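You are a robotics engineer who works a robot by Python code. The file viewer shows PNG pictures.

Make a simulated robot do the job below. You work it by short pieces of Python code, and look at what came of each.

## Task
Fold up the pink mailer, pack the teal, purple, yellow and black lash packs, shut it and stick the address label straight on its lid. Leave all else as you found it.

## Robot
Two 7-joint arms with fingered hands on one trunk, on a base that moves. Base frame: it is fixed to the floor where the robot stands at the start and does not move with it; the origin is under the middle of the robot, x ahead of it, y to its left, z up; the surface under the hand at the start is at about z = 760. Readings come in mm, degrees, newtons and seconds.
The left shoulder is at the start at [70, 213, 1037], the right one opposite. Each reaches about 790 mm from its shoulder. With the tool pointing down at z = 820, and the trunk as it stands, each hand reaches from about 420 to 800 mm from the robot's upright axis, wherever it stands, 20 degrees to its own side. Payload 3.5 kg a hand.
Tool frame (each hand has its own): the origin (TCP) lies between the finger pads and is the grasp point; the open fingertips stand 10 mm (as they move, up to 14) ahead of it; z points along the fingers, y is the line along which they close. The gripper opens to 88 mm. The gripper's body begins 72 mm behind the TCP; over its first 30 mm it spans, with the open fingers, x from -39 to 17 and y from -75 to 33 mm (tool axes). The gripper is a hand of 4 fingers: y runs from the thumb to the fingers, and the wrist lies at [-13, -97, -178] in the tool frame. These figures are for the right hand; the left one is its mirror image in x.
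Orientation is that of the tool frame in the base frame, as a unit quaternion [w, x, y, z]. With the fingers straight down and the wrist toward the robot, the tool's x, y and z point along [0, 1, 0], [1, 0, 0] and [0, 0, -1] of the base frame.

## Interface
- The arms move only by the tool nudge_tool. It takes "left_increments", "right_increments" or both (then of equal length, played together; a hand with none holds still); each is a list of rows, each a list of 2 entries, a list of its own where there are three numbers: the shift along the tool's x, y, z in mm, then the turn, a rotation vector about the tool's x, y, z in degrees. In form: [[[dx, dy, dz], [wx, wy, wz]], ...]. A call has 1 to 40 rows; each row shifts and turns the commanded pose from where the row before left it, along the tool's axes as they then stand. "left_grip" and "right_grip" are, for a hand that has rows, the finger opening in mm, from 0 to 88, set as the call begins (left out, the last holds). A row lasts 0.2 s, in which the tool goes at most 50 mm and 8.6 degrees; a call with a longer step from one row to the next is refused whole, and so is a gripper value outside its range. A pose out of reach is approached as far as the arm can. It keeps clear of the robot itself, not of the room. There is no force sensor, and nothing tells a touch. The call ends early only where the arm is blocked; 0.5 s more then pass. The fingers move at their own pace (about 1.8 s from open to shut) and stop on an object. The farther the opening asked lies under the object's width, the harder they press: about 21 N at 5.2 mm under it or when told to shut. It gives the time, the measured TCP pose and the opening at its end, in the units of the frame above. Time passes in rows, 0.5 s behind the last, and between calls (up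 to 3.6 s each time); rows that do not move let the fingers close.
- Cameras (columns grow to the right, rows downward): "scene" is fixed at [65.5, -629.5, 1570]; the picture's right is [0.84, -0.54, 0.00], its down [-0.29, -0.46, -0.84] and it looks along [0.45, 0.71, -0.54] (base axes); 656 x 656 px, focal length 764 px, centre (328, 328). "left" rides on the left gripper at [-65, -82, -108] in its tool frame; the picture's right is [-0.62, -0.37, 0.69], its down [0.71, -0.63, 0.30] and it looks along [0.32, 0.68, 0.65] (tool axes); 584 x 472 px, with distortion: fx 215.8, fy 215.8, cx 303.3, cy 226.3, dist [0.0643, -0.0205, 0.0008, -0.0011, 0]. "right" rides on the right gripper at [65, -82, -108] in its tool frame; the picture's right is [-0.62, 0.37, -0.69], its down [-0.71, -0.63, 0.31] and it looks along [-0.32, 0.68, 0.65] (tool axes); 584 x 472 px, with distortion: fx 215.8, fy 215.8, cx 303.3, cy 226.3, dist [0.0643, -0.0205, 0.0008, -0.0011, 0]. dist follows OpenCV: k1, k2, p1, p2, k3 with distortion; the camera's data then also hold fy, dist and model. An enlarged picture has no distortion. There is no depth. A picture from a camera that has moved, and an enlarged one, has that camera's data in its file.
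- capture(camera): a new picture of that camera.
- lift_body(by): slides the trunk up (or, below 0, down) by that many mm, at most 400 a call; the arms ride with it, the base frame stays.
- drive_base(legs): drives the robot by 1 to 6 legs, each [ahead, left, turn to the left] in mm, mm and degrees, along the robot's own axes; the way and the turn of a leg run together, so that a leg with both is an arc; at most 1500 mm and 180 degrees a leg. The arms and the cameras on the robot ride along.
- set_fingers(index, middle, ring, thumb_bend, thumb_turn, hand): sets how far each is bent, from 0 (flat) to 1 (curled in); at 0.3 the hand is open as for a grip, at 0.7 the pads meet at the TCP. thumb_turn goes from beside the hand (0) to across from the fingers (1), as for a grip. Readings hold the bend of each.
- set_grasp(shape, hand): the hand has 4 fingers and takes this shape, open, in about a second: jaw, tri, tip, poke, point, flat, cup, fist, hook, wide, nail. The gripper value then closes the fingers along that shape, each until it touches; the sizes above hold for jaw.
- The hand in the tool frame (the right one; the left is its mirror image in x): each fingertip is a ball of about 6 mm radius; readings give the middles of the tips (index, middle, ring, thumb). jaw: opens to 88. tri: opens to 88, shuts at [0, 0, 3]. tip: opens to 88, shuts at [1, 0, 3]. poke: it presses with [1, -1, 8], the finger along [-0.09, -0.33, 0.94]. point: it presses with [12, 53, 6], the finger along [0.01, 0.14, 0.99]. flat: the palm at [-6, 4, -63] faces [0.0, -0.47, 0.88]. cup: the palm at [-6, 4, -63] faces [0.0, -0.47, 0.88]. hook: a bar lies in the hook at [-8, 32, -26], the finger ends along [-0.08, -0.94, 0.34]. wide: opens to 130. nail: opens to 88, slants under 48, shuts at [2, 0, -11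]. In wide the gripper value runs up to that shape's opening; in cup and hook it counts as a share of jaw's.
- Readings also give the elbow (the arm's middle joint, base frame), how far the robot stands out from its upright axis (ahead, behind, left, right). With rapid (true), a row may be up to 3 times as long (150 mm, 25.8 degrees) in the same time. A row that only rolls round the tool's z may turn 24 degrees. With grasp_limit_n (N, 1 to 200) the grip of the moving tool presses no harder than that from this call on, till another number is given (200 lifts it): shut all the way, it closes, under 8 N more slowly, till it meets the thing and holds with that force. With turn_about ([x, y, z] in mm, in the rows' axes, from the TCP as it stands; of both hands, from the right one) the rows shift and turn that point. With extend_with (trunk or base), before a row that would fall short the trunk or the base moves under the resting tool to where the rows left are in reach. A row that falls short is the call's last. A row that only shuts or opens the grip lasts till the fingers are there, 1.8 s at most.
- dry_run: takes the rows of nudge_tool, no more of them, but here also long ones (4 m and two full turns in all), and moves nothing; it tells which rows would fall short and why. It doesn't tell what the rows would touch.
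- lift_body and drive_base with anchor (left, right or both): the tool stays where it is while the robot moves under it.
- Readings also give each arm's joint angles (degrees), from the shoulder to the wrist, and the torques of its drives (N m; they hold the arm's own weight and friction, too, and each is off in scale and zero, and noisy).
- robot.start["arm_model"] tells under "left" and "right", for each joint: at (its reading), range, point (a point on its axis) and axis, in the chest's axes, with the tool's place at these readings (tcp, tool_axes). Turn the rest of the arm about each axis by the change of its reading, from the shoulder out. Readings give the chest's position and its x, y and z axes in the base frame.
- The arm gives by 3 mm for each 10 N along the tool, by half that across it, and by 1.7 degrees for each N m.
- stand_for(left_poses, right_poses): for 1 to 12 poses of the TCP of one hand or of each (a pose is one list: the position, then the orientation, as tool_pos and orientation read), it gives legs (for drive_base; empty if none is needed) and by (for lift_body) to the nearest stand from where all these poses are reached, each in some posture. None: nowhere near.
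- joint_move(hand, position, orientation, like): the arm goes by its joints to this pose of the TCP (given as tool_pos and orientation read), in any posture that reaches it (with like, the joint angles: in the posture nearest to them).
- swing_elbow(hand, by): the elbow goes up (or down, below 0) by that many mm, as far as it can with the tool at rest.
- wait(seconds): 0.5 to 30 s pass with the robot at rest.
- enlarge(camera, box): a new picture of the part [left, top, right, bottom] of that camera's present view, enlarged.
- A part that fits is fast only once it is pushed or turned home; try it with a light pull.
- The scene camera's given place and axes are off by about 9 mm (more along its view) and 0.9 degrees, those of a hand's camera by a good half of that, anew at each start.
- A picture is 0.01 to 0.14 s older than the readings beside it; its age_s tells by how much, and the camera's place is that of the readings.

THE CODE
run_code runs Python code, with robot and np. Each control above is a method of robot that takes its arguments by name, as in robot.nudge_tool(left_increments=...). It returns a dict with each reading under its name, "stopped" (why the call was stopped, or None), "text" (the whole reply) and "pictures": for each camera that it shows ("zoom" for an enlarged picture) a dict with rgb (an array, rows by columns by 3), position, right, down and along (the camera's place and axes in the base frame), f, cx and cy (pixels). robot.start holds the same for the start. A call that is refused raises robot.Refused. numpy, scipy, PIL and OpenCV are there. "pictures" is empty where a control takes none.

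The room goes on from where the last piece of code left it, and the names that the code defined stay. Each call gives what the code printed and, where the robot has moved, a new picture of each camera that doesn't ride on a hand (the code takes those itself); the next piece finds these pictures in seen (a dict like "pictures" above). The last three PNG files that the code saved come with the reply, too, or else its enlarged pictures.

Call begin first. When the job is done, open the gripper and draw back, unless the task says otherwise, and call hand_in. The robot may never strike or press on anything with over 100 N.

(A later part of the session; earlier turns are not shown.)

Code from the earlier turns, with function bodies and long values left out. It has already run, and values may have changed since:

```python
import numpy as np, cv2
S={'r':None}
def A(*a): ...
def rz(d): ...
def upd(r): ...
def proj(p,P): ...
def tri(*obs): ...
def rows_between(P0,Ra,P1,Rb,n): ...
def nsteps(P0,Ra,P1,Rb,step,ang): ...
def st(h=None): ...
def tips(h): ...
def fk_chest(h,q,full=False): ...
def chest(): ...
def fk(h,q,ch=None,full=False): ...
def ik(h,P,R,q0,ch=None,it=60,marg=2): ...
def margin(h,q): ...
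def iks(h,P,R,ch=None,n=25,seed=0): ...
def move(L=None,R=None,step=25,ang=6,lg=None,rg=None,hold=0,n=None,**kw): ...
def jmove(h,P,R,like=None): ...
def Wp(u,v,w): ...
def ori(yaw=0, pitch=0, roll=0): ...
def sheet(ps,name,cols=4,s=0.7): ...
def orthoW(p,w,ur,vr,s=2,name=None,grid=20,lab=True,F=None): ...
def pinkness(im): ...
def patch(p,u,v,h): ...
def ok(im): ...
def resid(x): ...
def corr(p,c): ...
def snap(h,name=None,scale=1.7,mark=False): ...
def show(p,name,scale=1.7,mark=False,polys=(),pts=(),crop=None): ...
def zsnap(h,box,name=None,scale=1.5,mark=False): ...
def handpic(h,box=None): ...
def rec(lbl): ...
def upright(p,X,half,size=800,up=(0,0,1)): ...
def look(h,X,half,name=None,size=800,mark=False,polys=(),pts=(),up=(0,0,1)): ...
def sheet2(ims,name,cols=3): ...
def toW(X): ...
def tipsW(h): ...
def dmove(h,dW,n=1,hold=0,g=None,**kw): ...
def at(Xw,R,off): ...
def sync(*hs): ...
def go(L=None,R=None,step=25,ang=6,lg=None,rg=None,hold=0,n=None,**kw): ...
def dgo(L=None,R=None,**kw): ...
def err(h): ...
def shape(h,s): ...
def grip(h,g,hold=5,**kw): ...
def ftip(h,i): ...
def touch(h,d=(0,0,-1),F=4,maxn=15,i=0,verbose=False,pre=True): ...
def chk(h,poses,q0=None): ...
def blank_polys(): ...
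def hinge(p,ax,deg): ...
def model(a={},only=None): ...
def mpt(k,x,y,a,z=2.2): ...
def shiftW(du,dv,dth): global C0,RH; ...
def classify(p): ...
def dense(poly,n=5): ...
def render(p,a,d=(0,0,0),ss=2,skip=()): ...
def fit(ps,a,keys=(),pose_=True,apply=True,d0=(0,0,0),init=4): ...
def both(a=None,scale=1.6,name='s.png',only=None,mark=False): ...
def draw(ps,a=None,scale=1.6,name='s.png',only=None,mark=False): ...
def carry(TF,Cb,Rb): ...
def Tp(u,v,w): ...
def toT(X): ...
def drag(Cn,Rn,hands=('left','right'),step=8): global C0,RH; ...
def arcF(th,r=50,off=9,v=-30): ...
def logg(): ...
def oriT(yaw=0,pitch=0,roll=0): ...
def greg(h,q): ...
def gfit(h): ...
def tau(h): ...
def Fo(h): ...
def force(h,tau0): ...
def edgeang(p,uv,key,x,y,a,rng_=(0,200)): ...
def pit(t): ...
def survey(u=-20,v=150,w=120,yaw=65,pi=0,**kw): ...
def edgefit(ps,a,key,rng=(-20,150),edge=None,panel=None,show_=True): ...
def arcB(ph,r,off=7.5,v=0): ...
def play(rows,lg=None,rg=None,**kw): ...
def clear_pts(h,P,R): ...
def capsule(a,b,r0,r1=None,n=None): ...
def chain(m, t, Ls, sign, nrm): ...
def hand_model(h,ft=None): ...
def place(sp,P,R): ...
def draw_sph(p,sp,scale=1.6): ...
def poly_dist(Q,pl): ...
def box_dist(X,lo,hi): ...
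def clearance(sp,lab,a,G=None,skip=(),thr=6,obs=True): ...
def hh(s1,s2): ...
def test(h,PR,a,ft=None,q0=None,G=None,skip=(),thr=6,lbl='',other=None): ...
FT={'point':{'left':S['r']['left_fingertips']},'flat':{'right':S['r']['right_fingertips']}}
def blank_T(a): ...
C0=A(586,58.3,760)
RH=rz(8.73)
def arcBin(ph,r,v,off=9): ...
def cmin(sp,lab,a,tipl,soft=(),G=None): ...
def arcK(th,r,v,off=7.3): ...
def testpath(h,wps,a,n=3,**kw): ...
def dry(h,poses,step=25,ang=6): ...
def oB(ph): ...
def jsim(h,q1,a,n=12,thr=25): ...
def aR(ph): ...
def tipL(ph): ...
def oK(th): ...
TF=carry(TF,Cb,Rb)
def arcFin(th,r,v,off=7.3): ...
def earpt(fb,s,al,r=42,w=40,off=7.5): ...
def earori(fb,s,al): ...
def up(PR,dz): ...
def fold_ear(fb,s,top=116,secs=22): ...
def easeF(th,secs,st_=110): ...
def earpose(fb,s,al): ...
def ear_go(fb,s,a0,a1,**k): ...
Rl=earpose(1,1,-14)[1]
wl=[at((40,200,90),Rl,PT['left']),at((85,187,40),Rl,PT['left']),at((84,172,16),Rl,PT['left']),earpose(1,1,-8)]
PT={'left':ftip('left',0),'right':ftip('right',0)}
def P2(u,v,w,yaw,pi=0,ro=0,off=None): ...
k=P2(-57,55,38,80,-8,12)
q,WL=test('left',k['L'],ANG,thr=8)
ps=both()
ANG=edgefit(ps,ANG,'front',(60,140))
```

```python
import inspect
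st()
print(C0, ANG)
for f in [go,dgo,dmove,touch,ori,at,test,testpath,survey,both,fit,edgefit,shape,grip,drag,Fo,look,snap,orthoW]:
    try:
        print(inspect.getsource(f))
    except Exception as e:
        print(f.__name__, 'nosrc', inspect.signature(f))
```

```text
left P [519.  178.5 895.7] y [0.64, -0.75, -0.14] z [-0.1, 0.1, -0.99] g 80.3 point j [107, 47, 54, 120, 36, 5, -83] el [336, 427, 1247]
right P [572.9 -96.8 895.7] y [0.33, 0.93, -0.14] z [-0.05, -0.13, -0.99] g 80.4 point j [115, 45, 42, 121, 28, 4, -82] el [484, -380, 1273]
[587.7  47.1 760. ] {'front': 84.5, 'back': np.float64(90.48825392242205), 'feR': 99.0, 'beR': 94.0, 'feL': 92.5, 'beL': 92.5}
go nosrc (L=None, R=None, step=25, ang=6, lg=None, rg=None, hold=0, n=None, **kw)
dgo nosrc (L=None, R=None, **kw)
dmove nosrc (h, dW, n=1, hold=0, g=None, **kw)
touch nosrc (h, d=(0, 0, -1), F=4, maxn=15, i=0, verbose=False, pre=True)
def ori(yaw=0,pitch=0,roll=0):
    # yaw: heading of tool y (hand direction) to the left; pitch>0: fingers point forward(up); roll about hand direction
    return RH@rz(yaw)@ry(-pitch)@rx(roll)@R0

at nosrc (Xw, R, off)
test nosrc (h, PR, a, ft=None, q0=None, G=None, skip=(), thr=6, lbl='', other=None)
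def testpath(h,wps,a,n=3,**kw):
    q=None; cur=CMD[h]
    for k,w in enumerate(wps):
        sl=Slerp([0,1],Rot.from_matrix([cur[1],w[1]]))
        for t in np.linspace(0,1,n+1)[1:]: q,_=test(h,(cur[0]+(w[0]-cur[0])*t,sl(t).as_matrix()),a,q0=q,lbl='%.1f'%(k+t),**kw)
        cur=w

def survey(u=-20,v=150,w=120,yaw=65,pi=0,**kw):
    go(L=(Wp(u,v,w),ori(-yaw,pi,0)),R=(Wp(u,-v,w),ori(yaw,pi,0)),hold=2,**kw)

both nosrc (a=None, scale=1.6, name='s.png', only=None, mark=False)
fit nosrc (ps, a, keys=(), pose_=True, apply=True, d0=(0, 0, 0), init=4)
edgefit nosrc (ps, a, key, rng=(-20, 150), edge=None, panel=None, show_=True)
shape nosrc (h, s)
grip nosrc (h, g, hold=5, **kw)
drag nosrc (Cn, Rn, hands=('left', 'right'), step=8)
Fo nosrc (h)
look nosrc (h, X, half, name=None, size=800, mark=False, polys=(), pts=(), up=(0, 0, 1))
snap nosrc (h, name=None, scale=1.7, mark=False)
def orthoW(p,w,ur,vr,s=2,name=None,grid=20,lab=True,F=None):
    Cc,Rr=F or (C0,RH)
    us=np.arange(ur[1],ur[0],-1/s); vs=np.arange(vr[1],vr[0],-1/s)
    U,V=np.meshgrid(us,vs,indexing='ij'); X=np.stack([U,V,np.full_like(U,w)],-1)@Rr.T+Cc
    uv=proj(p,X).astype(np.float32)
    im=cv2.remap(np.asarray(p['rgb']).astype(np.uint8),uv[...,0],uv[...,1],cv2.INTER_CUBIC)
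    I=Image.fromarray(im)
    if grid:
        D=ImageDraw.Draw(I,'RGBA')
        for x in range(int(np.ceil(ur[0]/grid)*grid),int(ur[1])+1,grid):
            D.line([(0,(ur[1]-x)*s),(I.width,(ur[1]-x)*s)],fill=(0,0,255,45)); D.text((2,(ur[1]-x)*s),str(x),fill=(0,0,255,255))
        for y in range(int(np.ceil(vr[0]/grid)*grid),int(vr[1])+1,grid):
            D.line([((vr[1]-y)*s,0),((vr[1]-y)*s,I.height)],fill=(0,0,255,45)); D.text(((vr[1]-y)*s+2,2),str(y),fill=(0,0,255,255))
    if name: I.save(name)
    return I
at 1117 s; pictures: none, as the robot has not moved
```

```python
import glob,re,os
fs=sorted(glob.glob('/workdir/lib*.py'),key=lambda s:int(re.findall(r'\d+',os.path.basename(s))[0]) if re.findall(r'\d+',os.path.basename(s)) else 0)
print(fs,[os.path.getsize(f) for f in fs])
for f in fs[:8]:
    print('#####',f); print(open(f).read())
```

```text
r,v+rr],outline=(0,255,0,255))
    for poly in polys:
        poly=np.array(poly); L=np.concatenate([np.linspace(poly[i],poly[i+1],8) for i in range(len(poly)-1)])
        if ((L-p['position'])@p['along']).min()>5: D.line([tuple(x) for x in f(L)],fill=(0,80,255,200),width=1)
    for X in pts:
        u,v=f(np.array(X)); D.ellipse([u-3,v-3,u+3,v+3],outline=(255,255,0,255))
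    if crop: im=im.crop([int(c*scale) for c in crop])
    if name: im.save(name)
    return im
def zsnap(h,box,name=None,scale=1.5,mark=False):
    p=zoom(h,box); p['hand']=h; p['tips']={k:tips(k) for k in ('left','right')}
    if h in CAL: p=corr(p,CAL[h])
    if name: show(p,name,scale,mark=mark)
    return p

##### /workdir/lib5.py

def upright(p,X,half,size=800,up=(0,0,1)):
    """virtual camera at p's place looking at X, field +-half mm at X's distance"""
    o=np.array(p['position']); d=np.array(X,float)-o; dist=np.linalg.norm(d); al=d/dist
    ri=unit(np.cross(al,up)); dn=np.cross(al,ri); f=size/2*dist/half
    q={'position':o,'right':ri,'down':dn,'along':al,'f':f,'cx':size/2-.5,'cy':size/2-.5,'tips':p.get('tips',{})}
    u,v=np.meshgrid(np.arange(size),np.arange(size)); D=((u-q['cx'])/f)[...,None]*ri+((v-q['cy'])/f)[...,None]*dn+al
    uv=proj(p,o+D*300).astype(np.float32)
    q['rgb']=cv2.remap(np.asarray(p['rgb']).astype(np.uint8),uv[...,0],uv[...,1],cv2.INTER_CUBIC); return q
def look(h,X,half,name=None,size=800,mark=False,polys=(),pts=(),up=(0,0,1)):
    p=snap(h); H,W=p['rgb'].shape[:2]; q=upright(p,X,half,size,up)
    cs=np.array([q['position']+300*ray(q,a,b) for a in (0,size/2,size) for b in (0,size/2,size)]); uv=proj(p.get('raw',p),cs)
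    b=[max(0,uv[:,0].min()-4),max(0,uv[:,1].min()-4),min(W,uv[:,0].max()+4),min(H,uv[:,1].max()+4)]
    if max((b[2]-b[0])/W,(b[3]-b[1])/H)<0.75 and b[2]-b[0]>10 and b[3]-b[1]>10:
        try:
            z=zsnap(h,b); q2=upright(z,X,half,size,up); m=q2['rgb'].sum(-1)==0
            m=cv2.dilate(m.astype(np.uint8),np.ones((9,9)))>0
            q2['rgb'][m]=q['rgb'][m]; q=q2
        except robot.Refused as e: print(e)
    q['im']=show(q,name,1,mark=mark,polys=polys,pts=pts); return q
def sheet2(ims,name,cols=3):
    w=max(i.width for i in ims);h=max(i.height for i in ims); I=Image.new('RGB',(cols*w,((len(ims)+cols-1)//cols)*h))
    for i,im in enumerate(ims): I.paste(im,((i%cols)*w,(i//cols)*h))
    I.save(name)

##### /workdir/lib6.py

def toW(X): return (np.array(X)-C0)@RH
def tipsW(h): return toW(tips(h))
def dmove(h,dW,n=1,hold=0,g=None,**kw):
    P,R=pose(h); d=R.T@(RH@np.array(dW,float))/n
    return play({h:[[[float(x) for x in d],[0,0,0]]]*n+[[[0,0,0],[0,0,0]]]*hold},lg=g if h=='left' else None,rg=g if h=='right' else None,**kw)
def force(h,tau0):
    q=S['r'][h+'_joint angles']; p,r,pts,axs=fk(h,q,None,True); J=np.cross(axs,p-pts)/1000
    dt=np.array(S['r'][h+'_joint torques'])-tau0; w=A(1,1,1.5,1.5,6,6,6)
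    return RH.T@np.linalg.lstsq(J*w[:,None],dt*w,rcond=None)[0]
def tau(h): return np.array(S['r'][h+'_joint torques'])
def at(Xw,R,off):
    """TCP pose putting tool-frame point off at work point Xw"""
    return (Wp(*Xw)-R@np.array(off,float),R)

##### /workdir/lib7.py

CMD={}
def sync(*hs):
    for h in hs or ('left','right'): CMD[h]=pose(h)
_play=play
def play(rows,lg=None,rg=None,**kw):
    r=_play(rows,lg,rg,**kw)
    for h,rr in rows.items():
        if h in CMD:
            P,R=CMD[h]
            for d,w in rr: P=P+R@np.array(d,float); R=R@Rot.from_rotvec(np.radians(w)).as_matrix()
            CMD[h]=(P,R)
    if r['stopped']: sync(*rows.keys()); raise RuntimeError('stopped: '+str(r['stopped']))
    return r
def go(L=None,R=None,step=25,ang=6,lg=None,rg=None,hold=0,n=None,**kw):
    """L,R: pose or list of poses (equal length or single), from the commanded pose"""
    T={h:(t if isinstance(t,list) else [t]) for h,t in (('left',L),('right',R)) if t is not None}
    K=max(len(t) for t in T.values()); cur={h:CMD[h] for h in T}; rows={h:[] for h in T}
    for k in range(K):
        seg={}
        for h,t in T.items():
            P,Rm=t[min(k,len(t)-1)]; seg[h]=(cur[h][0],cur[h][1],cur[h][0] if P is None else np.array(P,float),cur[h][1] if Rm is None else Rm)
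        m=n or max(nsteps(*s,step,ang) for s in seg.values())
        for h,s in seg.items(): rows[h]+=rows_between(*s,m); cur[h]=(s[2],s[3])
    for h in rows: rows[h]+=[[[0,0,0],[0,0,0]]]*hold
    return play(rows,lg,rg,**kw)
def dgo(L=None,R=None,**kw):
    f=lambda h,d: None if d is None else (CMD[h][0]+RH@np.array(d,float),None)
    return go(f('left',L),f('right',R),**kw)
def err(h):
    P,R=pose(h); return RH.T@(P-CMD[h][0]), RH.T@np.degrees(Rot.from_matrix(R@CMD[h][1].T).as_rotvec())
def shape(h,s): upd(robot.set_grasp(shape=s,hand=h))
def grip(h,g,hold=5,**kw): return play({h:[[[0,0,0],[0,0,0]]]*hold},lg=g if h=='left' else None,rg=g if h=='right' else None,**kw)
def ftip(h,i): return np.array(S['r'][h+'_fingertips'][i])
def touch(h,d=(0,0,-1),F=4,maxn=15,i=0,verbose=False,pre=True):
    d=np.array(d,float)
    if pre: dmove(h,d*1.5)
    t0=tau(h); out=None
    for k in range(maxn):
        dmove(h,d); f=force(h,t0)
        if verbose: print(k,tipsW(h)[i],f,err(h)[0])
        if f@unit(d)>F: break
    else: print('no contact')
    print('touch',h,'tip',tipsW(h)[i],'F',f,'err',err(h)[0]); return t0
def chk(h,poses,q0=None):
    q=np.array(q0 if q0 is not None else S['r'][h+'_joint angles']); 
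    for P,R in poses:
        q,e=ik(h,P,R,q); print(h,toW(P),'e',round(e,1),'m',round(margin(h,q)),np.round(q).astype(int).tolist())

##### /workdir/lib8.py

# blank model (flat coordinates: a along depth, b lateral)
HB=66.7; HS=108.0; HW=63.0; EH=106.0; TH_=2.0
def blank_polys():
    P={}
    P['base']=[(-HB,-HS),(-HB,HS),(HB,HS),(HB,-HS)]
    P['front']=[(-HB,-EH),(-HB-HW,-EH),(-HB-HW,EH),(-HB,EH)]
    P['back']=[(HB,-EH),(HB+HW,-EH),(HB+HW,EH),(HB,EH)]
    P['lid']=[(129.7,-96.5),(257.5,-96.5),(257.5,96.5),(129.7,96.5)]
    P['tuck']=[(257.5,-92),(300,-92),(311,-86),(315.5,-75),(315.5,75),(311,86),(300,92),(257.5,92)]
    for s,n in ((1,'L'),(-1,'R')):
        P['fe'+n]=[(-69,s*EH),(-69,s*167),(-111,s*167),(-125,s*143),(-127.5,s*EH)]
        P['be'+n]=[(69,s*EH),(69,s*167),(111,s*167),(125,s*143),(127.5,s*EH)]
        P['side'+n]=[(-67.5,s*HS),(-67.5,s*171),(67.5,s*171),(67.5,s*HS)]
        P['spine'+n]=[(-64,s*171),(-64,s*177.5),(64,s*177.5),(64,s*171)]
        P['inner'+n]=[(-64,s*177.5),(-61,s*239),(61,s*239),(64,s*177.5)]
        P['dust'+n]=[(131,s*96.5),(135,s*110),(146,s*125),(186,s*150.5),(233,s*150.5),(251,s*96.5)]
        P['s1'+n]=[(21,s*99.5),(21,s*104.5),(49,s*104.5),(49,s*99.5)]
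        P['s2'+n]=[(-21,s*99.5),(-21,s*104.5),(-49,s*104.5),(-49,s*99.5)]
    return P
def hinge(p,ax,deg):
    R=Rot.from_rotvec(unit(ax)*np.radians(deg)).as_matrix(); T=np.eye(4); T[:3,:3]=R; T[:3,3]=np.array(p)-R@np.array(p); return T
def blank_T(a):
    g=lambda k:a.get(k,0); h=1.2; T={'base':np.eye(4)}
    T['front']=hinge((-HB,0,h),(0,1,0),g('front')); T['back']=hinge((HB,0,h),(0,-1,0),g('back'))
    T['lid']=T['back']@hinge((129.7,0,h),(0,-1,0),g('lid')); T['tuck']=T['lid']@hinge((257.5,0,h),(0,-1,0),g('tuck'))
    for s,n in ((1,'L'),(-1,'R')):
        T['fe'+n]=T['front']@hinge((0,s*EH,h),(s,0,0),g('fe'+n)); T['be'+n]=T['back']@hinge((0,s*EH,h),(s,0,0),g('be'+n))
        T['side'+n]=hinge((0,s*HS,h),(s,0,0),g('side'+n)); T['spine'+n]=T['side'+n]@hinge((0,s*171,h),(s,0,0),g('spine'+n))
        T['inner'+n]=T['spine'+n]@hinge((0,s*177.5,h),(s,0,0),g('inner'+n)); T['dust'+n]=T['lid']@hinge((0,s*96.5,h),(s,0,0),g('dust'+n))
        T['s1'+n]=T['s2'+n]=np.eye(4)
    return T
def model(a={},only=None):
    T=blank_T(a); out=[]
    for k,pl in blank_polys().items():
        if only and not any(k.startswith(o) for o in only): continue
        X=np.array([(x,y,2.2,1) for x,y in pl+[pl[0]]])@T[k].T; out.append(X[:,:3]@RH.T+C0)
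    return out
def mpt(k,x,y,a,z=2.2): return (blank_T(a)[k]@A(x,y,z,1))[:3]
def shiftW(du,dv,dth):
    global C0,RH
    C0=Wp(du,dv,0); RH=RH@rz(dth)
at 1117 s; pictures: none, as the robot has not moved
```

```python
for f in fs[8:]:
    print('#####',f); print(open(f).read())
ps=both(ANG)
```

```text
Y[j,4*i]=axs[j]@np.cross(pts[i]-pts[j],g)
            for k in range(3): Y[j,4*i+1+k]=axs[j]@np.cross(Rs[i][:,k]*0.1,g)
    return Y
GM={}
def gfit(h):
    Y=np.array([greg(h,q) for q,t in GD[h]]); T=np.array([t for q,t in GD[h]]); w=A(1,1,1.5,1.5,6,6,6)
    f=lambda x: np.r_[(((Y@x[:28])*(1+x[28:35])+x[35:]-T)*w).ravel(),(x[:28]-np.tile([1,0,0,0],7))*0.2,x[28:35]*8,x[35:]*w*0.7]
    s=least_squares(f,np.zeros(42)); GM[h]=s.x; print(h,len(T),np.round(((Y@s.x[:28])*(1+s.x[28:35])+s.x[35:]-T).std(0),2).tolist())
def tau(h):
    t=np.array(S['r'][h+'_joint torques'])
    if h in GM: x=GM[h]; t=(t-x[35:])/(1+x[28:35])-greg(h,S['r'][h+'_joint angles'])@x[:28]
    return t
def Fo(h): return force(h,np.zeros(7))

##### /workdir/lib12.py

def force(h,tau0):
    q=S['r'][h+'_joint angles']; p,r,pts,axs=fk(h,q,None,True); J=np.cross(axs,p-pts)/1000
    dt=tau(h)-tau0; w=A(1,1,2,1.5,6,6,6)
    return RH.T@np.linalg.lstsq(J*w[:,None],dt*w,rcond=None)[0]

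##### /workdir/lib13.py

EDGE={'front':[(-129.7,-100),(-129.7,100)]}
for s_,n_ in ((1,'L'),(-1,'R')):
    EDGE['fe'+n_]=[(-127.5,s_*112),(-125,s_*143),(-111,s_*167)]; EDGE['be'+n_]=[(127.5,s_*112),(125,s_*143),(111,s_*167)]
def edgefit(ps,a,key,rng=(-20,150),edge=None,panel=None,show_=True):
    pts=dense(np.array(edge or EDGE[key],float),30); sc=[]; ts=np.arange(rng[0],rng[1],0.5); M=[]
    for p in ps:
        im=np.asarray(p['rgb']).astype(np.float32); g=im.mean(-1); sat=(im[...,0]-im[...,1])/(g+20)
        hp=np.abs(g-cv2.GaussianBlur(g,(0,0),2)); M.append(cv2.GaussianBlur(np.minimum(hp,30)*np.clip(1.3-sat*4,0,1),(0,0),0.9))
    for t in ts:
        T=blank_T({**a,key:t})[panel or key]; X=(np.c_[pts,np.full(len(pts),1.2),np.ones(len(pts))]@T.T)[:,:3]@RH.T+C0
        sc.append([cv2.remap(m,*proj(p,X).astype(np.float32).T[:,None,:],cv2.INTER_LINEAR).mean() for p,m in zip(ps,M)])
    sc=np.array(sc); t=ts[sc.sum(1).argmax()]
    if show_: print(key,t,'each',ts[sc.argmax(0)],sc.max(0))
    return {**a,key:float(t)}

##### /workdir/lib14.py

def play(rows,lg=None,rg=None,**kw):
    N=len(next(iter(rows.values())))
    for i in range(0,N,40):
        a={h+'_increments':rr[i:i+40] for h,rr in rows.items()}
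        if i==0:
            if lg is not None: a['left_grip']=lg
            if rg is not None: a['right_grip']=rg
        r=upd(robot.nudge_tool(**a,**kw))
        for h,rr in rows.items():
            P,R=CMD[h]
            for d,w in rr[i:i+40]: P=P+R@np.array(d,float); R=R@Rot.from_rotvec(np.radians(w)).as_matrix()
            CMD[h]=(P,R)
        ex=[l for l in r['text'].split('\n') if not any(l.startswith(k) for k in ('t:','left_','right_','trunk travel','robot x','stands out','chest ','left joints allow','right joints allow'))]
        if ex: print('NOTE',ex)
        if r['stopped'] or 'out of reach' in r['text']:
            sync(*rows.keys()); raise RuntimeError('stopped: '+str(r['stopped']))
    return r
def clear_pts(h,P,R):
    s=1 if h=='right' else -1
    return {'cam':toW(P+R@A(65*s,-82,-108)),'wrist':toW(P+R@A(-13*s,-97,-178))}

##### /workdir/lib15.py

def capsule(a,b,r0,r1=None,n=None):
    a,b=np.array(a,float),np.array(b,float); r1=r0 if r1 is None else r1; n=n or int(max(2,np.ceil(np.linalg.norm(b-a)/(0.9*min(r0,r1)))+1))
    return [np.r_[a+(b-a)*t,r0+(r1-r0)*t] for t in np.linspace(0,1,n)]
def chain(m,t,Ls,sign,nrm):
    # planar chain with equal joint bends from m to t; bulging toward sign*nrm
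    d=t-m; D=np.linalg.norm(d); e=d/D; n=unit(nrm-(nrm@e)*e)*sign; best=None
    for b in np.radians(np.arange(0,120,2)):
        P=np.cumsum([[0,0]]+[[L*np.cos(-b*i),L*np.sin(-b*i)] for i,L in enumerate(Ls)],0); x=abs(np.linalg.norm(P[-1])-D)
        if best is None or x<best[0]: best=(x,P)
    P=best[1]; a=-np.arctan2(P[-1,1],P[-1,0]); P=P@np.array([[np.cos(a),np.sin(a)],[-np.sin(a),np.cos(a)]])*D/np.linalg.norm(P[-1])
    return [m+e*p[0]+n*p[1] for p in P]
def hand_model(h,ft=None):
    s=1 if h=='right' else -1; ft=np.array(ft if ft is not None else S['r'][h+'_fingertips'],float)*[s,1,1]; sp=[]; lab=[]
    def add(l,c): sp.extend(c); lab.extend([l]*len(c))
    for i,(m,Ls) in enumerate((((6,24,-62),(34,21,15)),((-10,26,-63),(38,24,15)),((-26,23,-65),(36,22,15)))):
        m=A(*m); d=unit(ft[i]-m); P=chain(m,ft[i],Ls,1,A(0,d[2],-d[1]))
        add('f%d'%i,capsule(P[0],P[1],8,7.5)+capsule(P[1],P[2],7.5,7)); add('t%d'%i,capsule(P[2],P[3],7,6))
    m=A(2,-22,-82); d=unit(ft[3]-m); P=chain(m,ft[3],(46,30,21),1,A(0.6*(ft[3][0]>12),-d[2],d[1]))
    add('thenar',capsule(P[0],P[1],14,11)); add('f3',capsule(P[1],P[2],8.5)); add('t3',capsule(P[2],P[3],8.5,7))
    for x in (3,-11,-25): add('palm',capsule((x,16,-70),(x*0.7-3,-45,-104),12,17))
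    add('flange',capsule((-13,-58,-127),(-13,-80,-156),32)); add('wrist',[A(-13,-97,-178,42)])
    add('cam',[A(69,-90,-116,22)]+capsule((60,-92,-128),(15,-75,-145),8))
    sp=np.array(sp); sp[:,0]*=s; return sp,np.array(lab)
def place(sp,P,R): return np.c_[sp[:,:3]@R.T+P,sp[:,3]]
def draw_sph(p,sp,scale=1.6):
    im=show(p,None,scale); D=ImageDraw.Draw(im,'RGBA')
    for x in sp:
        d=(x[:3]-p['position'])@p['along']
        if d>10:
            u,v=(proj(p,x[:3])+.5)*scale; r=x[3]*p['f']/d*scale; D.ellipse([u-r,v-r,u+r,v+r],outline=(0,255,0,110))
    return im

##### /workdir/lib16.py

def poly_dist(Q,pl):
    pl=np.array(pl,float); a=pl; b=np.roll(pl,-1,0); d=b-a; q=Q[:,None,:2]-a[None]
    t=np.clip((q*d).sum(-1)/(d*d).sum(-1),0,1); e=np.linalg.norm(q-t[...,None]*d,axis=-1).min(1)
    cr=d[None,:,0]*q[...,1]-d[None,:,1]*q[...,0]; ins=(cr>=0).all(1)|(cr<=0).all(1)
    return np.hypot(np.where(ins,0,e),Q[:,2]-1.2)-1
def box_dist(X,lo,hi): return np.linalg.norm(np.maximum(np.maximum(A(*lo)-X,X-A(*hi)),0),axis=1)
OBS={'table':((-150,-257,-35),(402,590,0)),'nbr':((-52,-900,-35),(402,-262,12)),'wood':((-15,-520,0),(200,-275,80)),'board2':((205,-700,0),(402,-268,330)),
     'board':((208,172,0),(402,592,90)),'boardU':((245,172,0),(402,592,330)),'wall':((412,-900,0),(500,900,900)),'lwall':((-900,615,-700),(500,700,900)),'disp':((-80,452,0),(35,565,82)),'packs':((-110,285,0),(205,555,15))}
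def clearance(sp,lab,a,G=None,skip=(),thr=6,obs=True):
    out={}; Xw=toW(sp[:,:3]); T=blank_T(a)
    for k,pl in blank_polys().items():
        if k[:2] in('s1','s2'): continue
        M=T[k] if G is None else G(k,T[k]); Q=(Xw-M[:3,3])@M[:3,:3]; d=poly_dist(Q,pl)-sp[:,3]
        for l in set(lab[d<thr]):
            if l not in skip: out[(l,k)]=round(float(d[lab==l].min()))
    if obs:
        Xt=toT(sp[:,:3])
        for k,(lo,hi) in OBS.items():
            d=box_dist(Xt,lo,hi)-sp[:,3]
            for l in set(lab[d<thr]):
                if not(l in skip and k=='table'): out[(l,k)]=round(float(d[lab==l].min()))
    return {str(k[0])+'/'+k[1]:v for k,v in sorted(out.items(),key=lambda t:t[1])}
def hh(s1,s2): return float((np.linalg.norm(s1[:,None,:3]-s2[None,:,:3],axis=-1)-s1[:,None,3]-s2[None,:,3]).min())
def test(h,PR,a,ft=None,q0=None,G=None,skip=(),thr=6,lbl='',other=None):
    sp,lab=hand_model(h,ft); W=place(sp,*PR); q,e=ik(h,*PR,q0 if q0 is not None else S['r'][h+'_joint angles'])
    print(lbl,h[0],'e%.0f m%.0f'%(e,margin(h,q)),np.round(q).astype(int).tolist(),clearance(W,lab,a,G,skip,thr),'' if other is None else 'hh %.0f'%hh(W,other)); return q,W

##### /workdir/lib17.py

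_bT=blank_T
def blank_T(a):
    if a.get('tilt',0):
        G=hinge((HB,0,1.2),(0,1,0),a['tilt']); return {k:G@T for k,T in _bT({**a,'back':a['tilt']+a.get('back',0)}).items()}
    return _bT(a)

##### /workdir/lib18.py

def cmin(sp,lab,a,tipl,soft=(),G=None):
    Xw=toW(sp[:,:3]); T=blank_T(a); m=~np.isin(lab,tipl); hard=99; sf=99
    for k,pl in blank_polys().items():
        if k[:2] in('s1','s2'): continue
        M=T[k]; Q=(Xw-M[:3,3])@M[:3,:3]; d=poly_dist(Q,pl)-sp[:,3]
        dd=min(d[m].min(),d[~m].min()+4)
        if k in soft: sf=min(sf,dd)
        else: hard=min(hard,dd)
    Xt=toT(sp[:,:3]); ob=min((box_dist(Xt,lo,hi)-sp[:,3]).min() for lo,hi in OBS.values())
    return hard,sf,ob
at 1117 s; pictures: s.png
```

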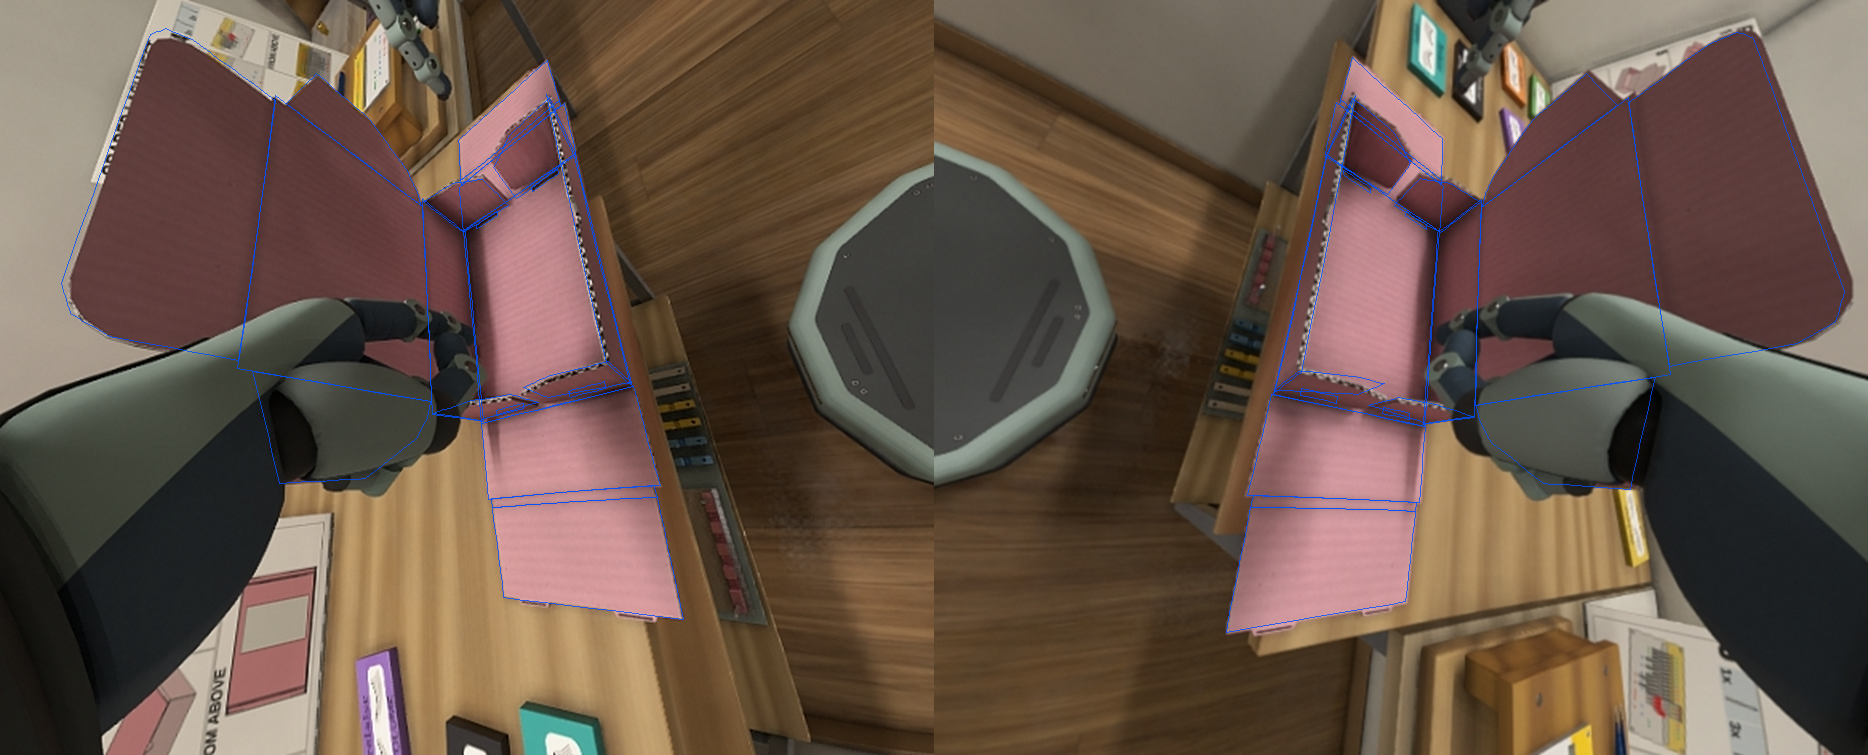

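```python
print({k:np.round(v['right']).tolist() for k,v in FT.items()})
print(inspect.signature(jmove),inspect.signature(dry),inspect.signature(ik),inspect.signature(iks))
SG={'left':1,'right':-1}; NM={'left':'L','right':'R'}; OT={'left':'right','right':'left'}
def lifter(h,th,r=50,u=-56,yaw=35,pi=32,gap=0):
    s=SG[h]; R=ori(-s*yaw,pi,0); t=np.radians(th); n=7+gap
    X=A(u,s*(108+r*np.cos(t)+n*np.sin(t)),1.2+r*np.sin(t)-n*np.cos(t))
    ft=np.array(FT['flat'][h]); 
    return at(X,R,ft[1])
def holder(h,v=20,u=2,w=17):
    s=SG[h]; return (Wp(u,-s*v,w),ori(-s*90,-1,0))
q,HWs=test('right',holder('right'),ANG,ft=FT['jaw']['right'])
q=None
for th,u,gap in ((0,-58,6),(0,-58,0),(15,-56,0),(30,-45,0),(45,-35,0),(60,-25,0),(75,-20,0),(90,-20,0)):
    q,_=test('left',lifter('left',th,u=u,gap=gap),{**ANG,'sideL':th},ft=FT['flat']['left'],q0=q,lbl=str(th),other=HWs,thr=10)
```

```text
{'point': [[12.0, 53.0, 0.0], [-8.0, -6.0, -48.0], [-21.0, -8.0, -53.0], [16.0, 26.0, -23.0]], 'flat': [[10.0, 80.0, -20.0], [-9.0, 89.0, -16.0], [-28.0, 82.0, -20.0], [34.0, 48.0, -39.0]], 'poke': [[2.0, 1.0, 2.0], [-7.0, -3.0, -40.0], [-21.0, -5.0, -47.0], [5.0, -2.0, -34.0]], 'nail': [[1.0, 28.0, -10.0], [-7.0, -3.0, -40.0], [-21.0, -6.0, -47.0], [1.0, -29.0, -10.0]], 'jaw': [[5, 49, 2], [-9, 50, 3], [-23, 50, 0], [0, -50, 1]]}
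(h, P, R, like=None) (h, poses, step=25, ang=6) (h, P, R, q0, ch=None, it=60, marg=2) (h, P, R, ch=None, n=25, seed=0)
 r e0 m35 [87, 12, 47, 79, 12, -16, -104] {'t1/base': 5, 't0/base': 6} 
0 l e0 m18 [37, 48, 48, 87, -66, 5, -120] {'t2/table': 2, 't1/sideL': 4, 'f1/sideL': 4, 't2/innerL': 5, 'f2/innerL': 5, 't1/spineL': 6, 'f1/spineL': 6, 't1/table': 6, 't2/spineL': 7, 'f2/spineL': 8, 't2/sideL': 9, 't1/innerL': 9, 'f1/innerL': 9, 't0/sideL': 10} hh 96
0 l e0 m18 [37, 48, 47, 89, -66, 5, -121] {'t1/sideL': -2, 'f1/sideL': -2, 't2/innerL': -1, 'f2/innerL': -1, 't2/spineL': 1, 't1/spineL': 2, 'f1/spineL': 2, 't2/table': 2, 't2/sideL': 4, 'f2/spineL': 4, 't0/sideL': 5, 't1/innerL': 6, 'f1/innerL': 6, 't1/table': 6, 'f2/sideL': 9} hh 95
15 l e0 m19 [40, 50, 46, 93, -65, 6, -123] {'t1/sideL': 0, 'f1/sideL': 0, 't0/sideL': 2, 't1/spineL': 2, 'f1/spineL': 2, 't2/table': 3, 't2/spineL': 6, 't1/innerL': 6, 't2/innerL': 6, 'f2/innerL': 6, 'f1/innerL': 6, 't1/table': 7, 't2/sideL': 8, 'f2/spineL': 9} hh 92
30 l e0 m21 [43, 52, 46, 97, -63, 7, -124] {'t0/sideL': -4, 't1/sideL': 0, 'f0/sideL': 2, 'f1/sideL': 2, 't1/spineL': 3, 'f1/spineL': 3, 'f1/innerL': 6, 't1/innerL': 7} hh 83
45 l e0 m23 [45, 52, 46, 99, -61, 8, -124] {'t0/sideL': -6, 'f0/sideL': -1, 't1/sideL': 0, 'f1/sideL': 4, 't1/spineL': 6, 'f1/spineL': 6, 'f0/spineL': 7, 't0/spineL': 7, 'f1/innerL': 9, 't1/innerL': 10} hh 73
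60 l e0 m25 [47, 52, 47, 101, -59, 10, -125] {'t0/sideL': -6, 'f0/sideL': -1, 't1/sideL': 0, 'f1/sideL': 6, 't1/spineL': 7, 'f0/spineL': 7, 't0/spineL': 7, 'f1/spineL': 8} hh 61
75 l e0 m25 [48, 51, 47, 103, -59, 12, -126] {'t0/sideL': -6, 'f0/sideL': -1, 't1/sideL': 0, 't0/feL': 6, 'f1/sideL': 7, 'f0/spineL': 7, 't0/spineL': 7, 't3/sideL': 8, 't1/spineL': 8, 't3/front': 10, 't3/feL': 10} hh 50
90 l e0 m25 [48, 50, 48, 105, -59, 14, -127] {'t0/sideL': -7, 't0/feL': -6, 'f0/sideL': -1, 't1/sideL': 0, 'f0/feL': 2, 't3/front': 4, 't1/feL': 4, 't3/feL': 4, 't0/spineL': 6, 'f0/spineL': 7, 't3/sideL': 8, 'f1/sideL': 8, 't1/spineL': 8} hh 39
at 1117 s; pictures: none, as the robot has not moved
```

```python
code='''
SG={'left':1,'right':-1}; NM={'left':'L','right':'R'}; OT={'left':'right','right':'left'}
def pdist(W,lab,a,keys,labs=None):
    Xw=toW(W[:,:3]); T=blank_T(a); BP=blank_polys(); m=np.ones(len(lab),bool) if labs is None else np.isin(lab,labs)
    return min((poly_dist((Xw-T[k][:3,3])@T[k][:3,:3],BP[k])-W[:,3])[m].min() for k in keys)
def lifter(h,th,r=45,u=-56,yaw=35,pi=32,gap=0):
    s=SG[h]; n_=NM[h]; R=ori(-s*yaw,pi,0); t=np.radians(th); ft=np.array(FT['flat'][h]); sp,lab=hand_model(h,ft)
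    f=lambda n: at(A(u,s*(108+r*np.cos(t)+n*np.sin(t)),1.2+r*np.sin(t)-n*np.cos(t)),R,ft[1])
    n=30.
    for k in range(8): n-=pdist(place(sp,*f(n)),lab,{'side'+n_:th},['side'+n_,'spine'+n_,'inner'+n_],['t0','t1','t2','f0','f1','f2'])
    return f(n+gap)
def holder(h,v=20,u=2,w=17):
    s=SG[h]; return (Wp(u,-s*v,w),ori(-s*90,-1,0))
'''
open('/workdir/lib19.py','w').write(code); exec(code)
q=None
LP=[(0,-59,7,35),(0,-59,0,35),(10,-58,0,35),(20,-55,0,35),(30,-45,0,35),(45,-32,0,38),(60,-20,0,42),(75,-12,0,45),(90,-8,0,48)]
for th,u,gap,yw in LP:
    PR=lifter('left',th,u=u,gap=gap,yaw=yw)
    q,_=test('left',PR,{**ANG,'sideL':th},ft=FT['flat']['left'],q0=q,lbl=str(th),other=HWs,thr=6); print('    tips',np.round(toW(PR[0]+np.array(FT['flat']['left'])@PR[1].T)).tolist())
```

```text
0 l e0 m18 [36, 47, 48, 87, -66, 6, -121] {'t2/table': 3} hh 93
    tips [[-77.0, 143.0, -16.0], [-59.0, 153.0, -14.0], [-55.0, 174.0, -15.0], [-122.0, 144.0, -16.0]]
0 l e0 m18 [37, 48, 47, 89, -66, 6, -122] {'t1/sideL': 0, 'f1/sideL': 0, 't2/spineL': 1, 't2/innerL': 1, 'f2/innerL': 1, 'f2/spineL': 2, 't2/sideL': 3, 't2/table': 3, 'f2/sideL': 6, 't1/spineL': 6, 'f1/spineL': 6} hh 91
    tips [[-77.0, 143.0, -9.0], [-59.0, 153.0, -7.0], [-55.0, 174.0, -8.0], [-122.0, 144.0, -9.0]]
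10 l e0 m18 [38, 49, 47, 92, -66, 6, -123] {'t1/sideL': 0, 'f1/sideL': 0, 't2/table': 2, 't0/sideL': 4, 't2/spineL': 4, 't2/innerL': 4, 'f2/innerL': 4, 't2/sideL': 5, 't1/spineL': 5, 'f2/spineL': 5, 'f1/spineL': 5} hh 90
    tips [[-76.0, 144.0, 0.0], [-58.0, 154.0, 2.0], [-54.0, 175.0, 1.0], [-121.0, 145.0, -0.0]]
20 l e0 m19 [40, 50, 47, 94, -65, 7, -124] {'t1/sideL': 0, 'f1/sideL': 1, 't0/sideL': 1, 't1/spineL': 5, 'f1/spineL': 5, 't2/table': 5} hh 87
    tips [[-73.0, 143.0, 9.0], [-55.0, 153.0, 10.0], [-51.0, 174.0, 9.0], [-118.0, 144.0, 8.0]]
30 l e0 m21 [42, 51, 47, 95, -63, 7, -123] {'t0/sideL': 0, 't1/sideL': 4, 'f0/sideL': 5} hh 81
    tips [[-63.0, 143.0, 13.0], [-45.0, 152.0, 15.0], [-41.0, 173.0, 14.0], [-108.0, 144.0, 12.0]]
45 l e0 m25 [46, 52, 46, 96, -59, 5, -121] {'t0/sideL': 0, 't1/sideL': 5, 'f0/sideL': 5} hh 71
    tips [[-51.0, 140.0, 23.0], [-32.0, 148.0, 24.0], [-27.0, 169.0, 24.0], [-96.0, 143.0, 22.0]]
60 l e0 m30 [51, 53, 45, 96, -54, 2, -120] {'t0/sideL': 0, 't1/sideL': 6} hh 60
    tips [[-39.0, 134.0, 32.0], [-20.0, 141.0, 34.0], [-13.0, 162.0, 33.0], [-84.0, 141.0, 32.0]]
75 l e0 m33 [55, 53, 45, 96, -51, 0, -118] {'t0/sideL': 0, 't1/sideL': 6} hh 49
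    tips [[-32.0, 126.0, 40.0], [-12.0, 132.0, 41.0], [-4.0, 152.0, 41.0], [-76.0, 135.0, 39.0]]
90 l e0 m36 [57, 52, 44, 96, -48, -2, -118] {'t0/sideL': 0, 't0/feL': 4, 't1/sideL': 5} hh 37
    tips [[-28.0, 115.0, 45.0], [-8.0, 120.0, 46.0], [1.0, 140.0, 45.0], [-71.0, 126.0, 44.0]]
at 1117 s; pictures: none, as the robot has not moved
```

```python
shape('right','jaw'); shape('left','flat')
grip('right',80,hold=2)
LP=[(0,-61,7,35),(0,-61,0,35),(10,-60,0,35),(20,-56,0,35),(30,-45,0,35),(45,-32,0,38),(60,-20,0,42),(75,-12,0,45),(90,-8,0,48)]
P0=lifter('left',0,u=-61,gap=8); pre=(P0[0]+RH@A(-40,0,0),P0[1]); pre_hi=(P0[0]+RH@A(-50,0,90),P0[1])
testpath('left',[pre_hi,pre,P0],ANG,n=2)
Hh=holder('right')
testpath('right',[up(Hh,100),Hh],ANG,n=3)
print(dry('left',[pre_hi,pre,P0]))
```

```text
0.5 l e0 m12 [81, 69, 46, 132, -8, 25, -118] {} 
1.0 l e0 m15 [41, 61, 41, 117, -69, 5, -140] {} 
1.5 l e0 m13 [36, 54, 44, 104, -71, 5, -133] {} 
2.0 l e0 m12 [31, 47, 47, 89, -72, 5, -125] {} 
2.5 l e0 m15 [33, 47, 47, 88, -69, 5, -123] {} 
3.0 l e0 m18 [36, 47, 48, 87, -66, 6, -121] {} 
0.3 r e0 m31 [110, 36, 46, 113, 23, -2, -87] {} 
0.7 r e0 m40 [105, 27, 49, 104, 20, -9, -92] {} 
1.0 r e0 m40 [101, 17, 51, 92, 18, -17, -97] {} 
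1.3 r e0 m39 [97, 16, 49, 89, 16, -16, -100] {} 
1.7 r e0 m37 [92, 14, 48, 84, 14, -15, -102] {} 
2.0 r e0 m35 [87, 12, 47, 79, 12, -16, -104] {'t1/base': 5, 't0/base': 5} 
every row is in reach
None
at 1120 s; pictures: scene
```

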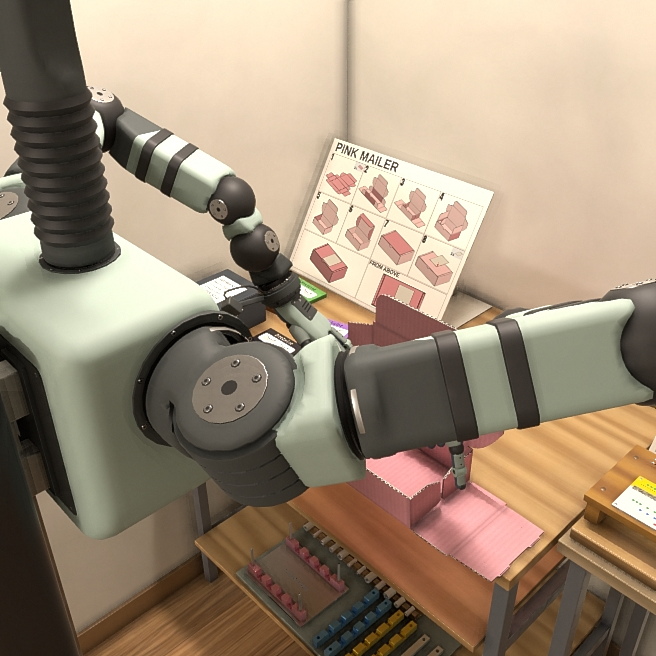

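```python
go(L=[pre_hi,pre],R=[up(Hh,100),up(Hh,15)],hold=1)
go(R=Hh,step=8,hold=1)
touch('right',F=12,i=1)
go(L=P0,step=10,hold=2)
st(); print(tipsW('left'),tipsW('right'),Fo('left'),Fo('right'))
ps=both(ANG)
```

```text
touch right tip [13.4 65.2  9.1] F [  2.3   2.3 -13.4] err [ 2.3 -0.7  7.6]
left P [430.3 206.7 685. ] y [0.77, -0.34, 0.53] z [0.49, -0.21, -0.85] g 0.4 flat j [35, 46, 48, 86, -67, 5, -120] el [230, 408, 1011]
right P [587.7  66.9 772.1] y [-0.2, 0.98, 0.0] z [-0.0, 0.0, -1.0] g 77.5 jaw j [86, 12, 45, 78, 8, -16, -104] el [536, -211, 1164]
[[ -82.   145.5  -12.9]
 [ -64.9  156.2  -17. ]
 [ -60.6  175.1  -14.9]
 [-127.2  147.3  -15.8]] [[ -1.1  65.4   9.3]
 [ 14.1  65.    9.1]
 [ 26.8  66.5  11.9]
 [  4.6 -27.6  10.6]] [ 0.8 -1.1 -0.7] [  3.1   3.5 -16.2]
at 1132 s; pictures: scene, s.png
```

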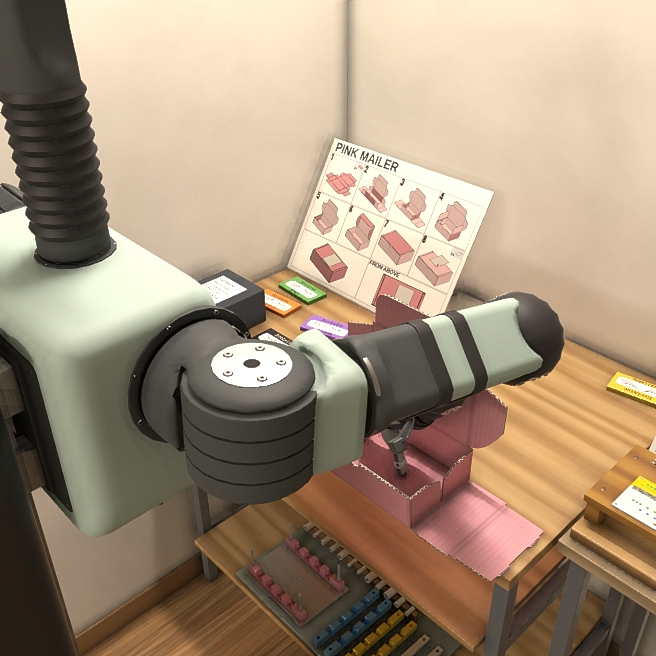

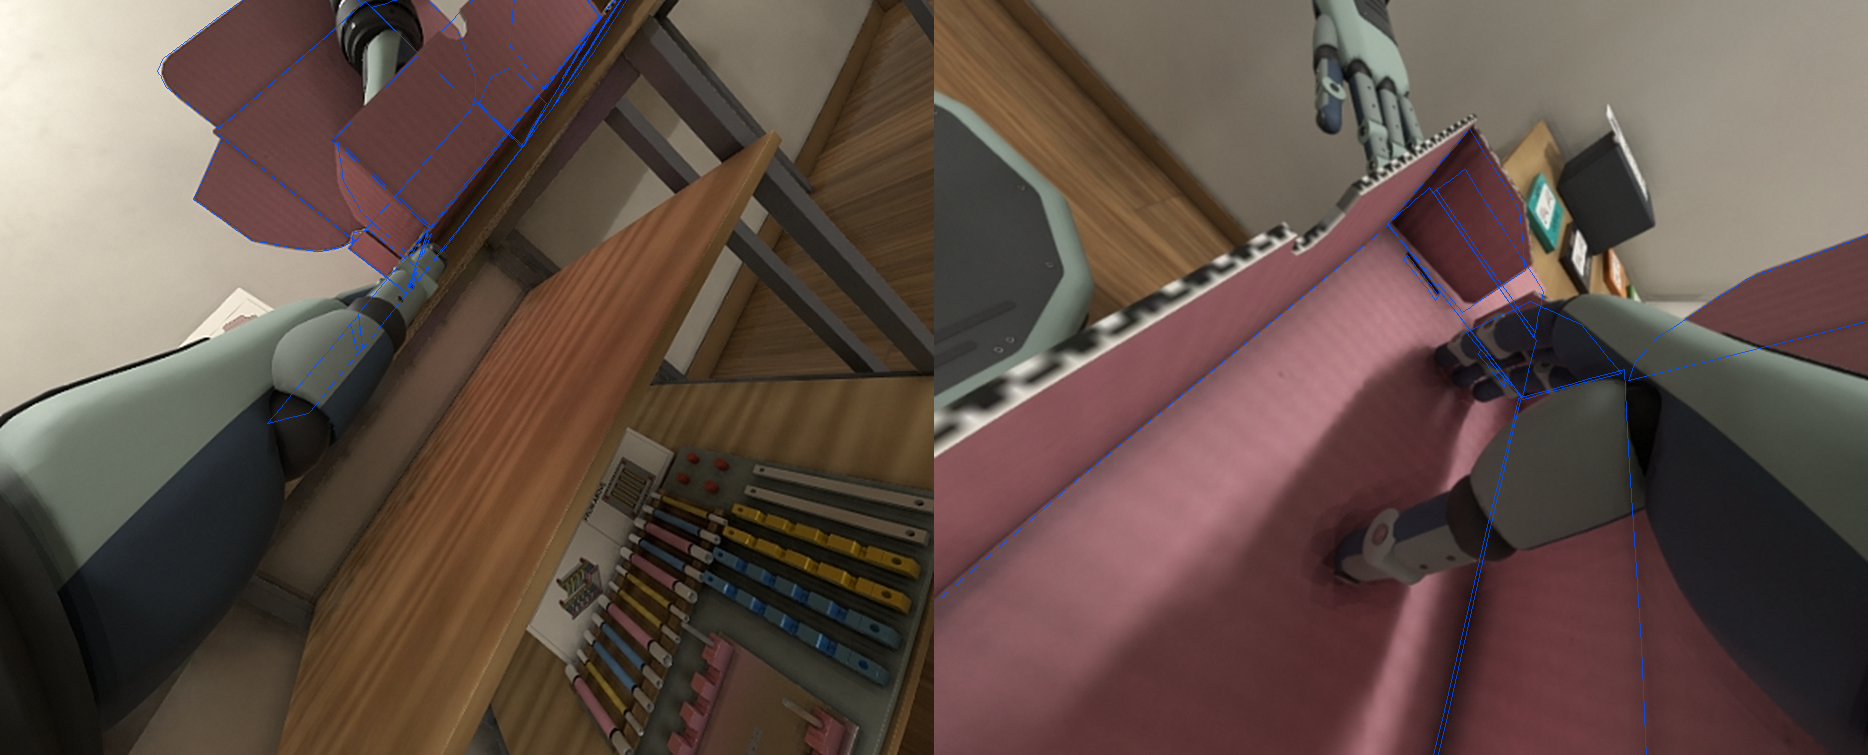

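```python
print(np.array(FT['flat']['left']), np.array(S['r']['left_fingertips']))
FT['flat']['left']=np.array(S['r']['left_fingertips'])
LP=[(0,-60,4,35),(0,-60,0,35),(10,-59,0,35),(20,-55,0,35),(30,-45,0,35),(45,-32,0,38),(60,-20,0,42),(75,-12,0,45),(90,-8,0,48)]
path=[lifter('left',th,u=u,gap=g,yaw=y) for th,u,g,y in LP]
q=None
for (th,u,g,y),PR in list(zip(LP,path))[:4]: q,_=test('left',PR,{**ANG,'sideL':th},q0=q,lbl=str(th),thr=4)
go(L=path[:4],step=5,hold=1)
print(tipsW('left'),Fo('left'),Fo('right'))
ps=both({**ANG,'sideL':20})
```

```text
[[ -9.6  80.5 -20.1]
 [  8.8  89.3 -16.3]
 [ 28.3  81.5 -20.3]
 [-34.4  48.4 -39.3]] [[ -9.9  82.1 -21.8]
 [  8.6  86.7 -14.1]
 [ 26.6  81.6 -19.7]
 [-34.3  48.3 -39.7]]
0 l e0 m18 [36, 46, 48, 86, -66, 6, -120] {'t2/innerL': 4, 'f2/innerL': 4} 
0 l e0 m18 [37, 47, 48, 88, -66, 6, -121] {'t2/spineL': 0, 't2/innerL': 0, 'f2/innerL': 0, 'f2/spineL': 1, 't1/sideL': 2, 't2/sideL': 2, 'f1/sideL': 2, 'f2/sideL': 4} 
10 l e0 m19 [38, 49, 47, 91, -65, 6, -122] {'t1/sideL': 0, 'f1/sideL': 0, 't2/spineL': 1, 't2/innerL': 1, 't2/sideL': 2, 't0/sideL': 2, 'f2/spineL': 2, 'f2/innerL': 2, 't2/table': 4} 
20 l e0 m20 [39, 49, 47, 92, -64, 6, -122] {'t0/sideL': 0, 't2/table': 2} 
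[[ -74.3  145.7    7.7]
 [ -57.4  156.3    3.2]
 [ -51.5  176.6    6.1]
 [-119.6  147.5    5. ]] [ 1.  -0.1  3.5] [ -0.1   3.2 -16.7]
at 1134 s; pictures: scene, s.png
```

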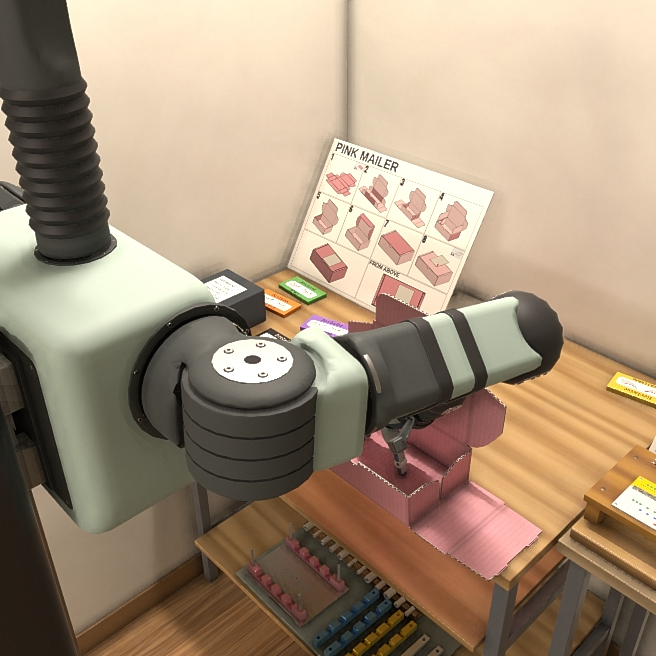

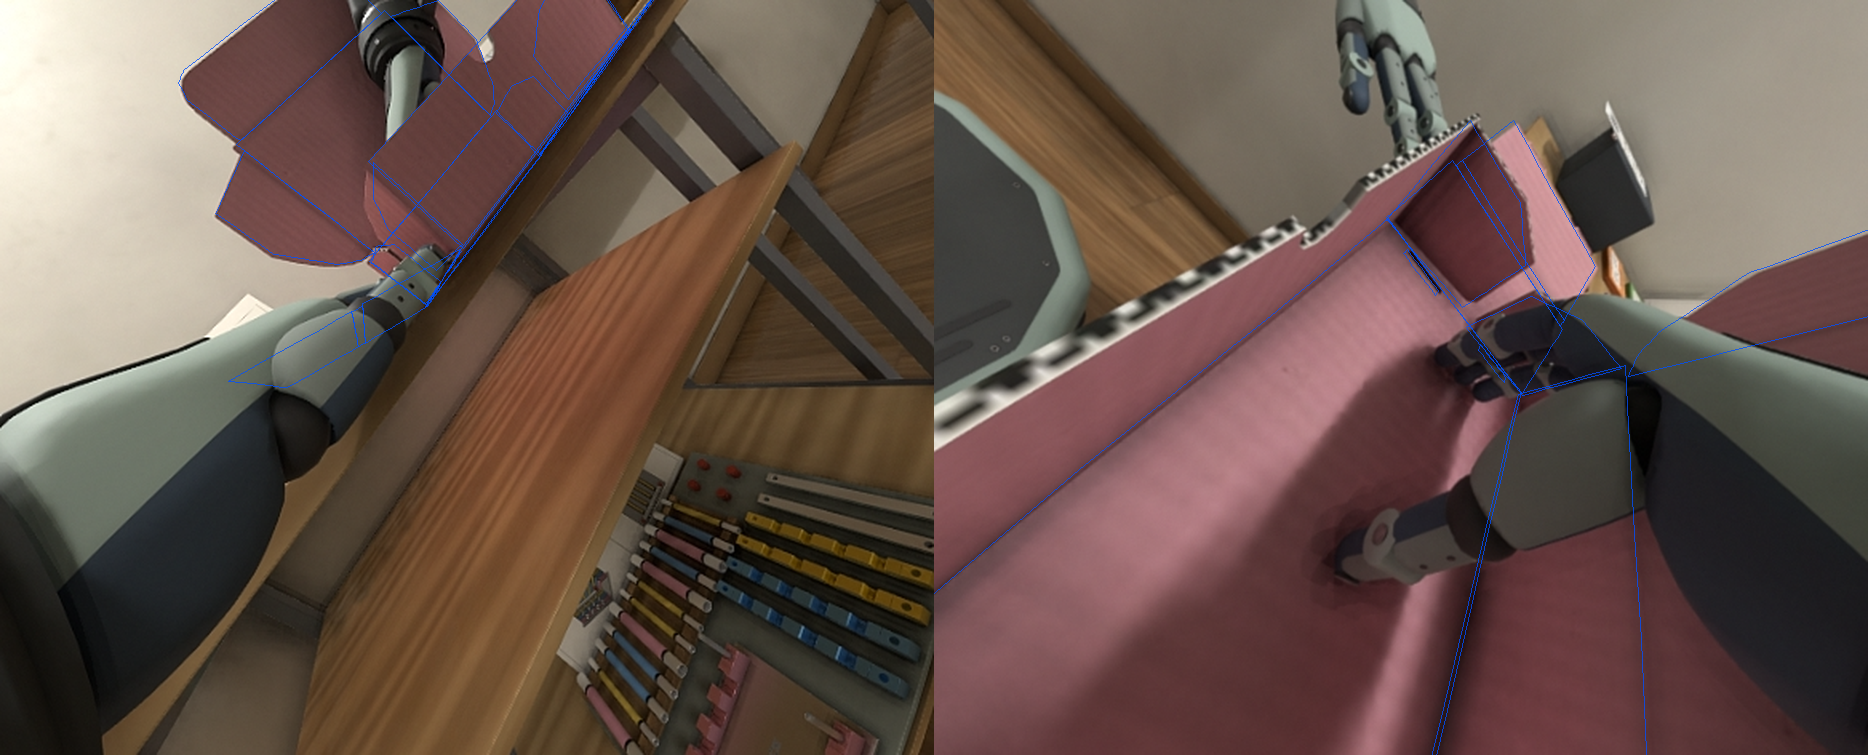

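```python
go(L=[lifter('left',30,u=-52)]+path[5:8],step=6,hold=1)
print(tipsW('left'),Fo('left'),Fo('right'))
ps=both({**ANG,'sideL':75})
```

```text
[[-34.8 130.8  40.1]
 [-15.8 138.3  47.9]
 [ -5.6 155.3  44.6]
 [-78.1 140.4  41.8]] [ 5.8 -3.   3.3] [ -4.4   3.9 -17.3]
at 1138 s; pictures: scene, s.png
```

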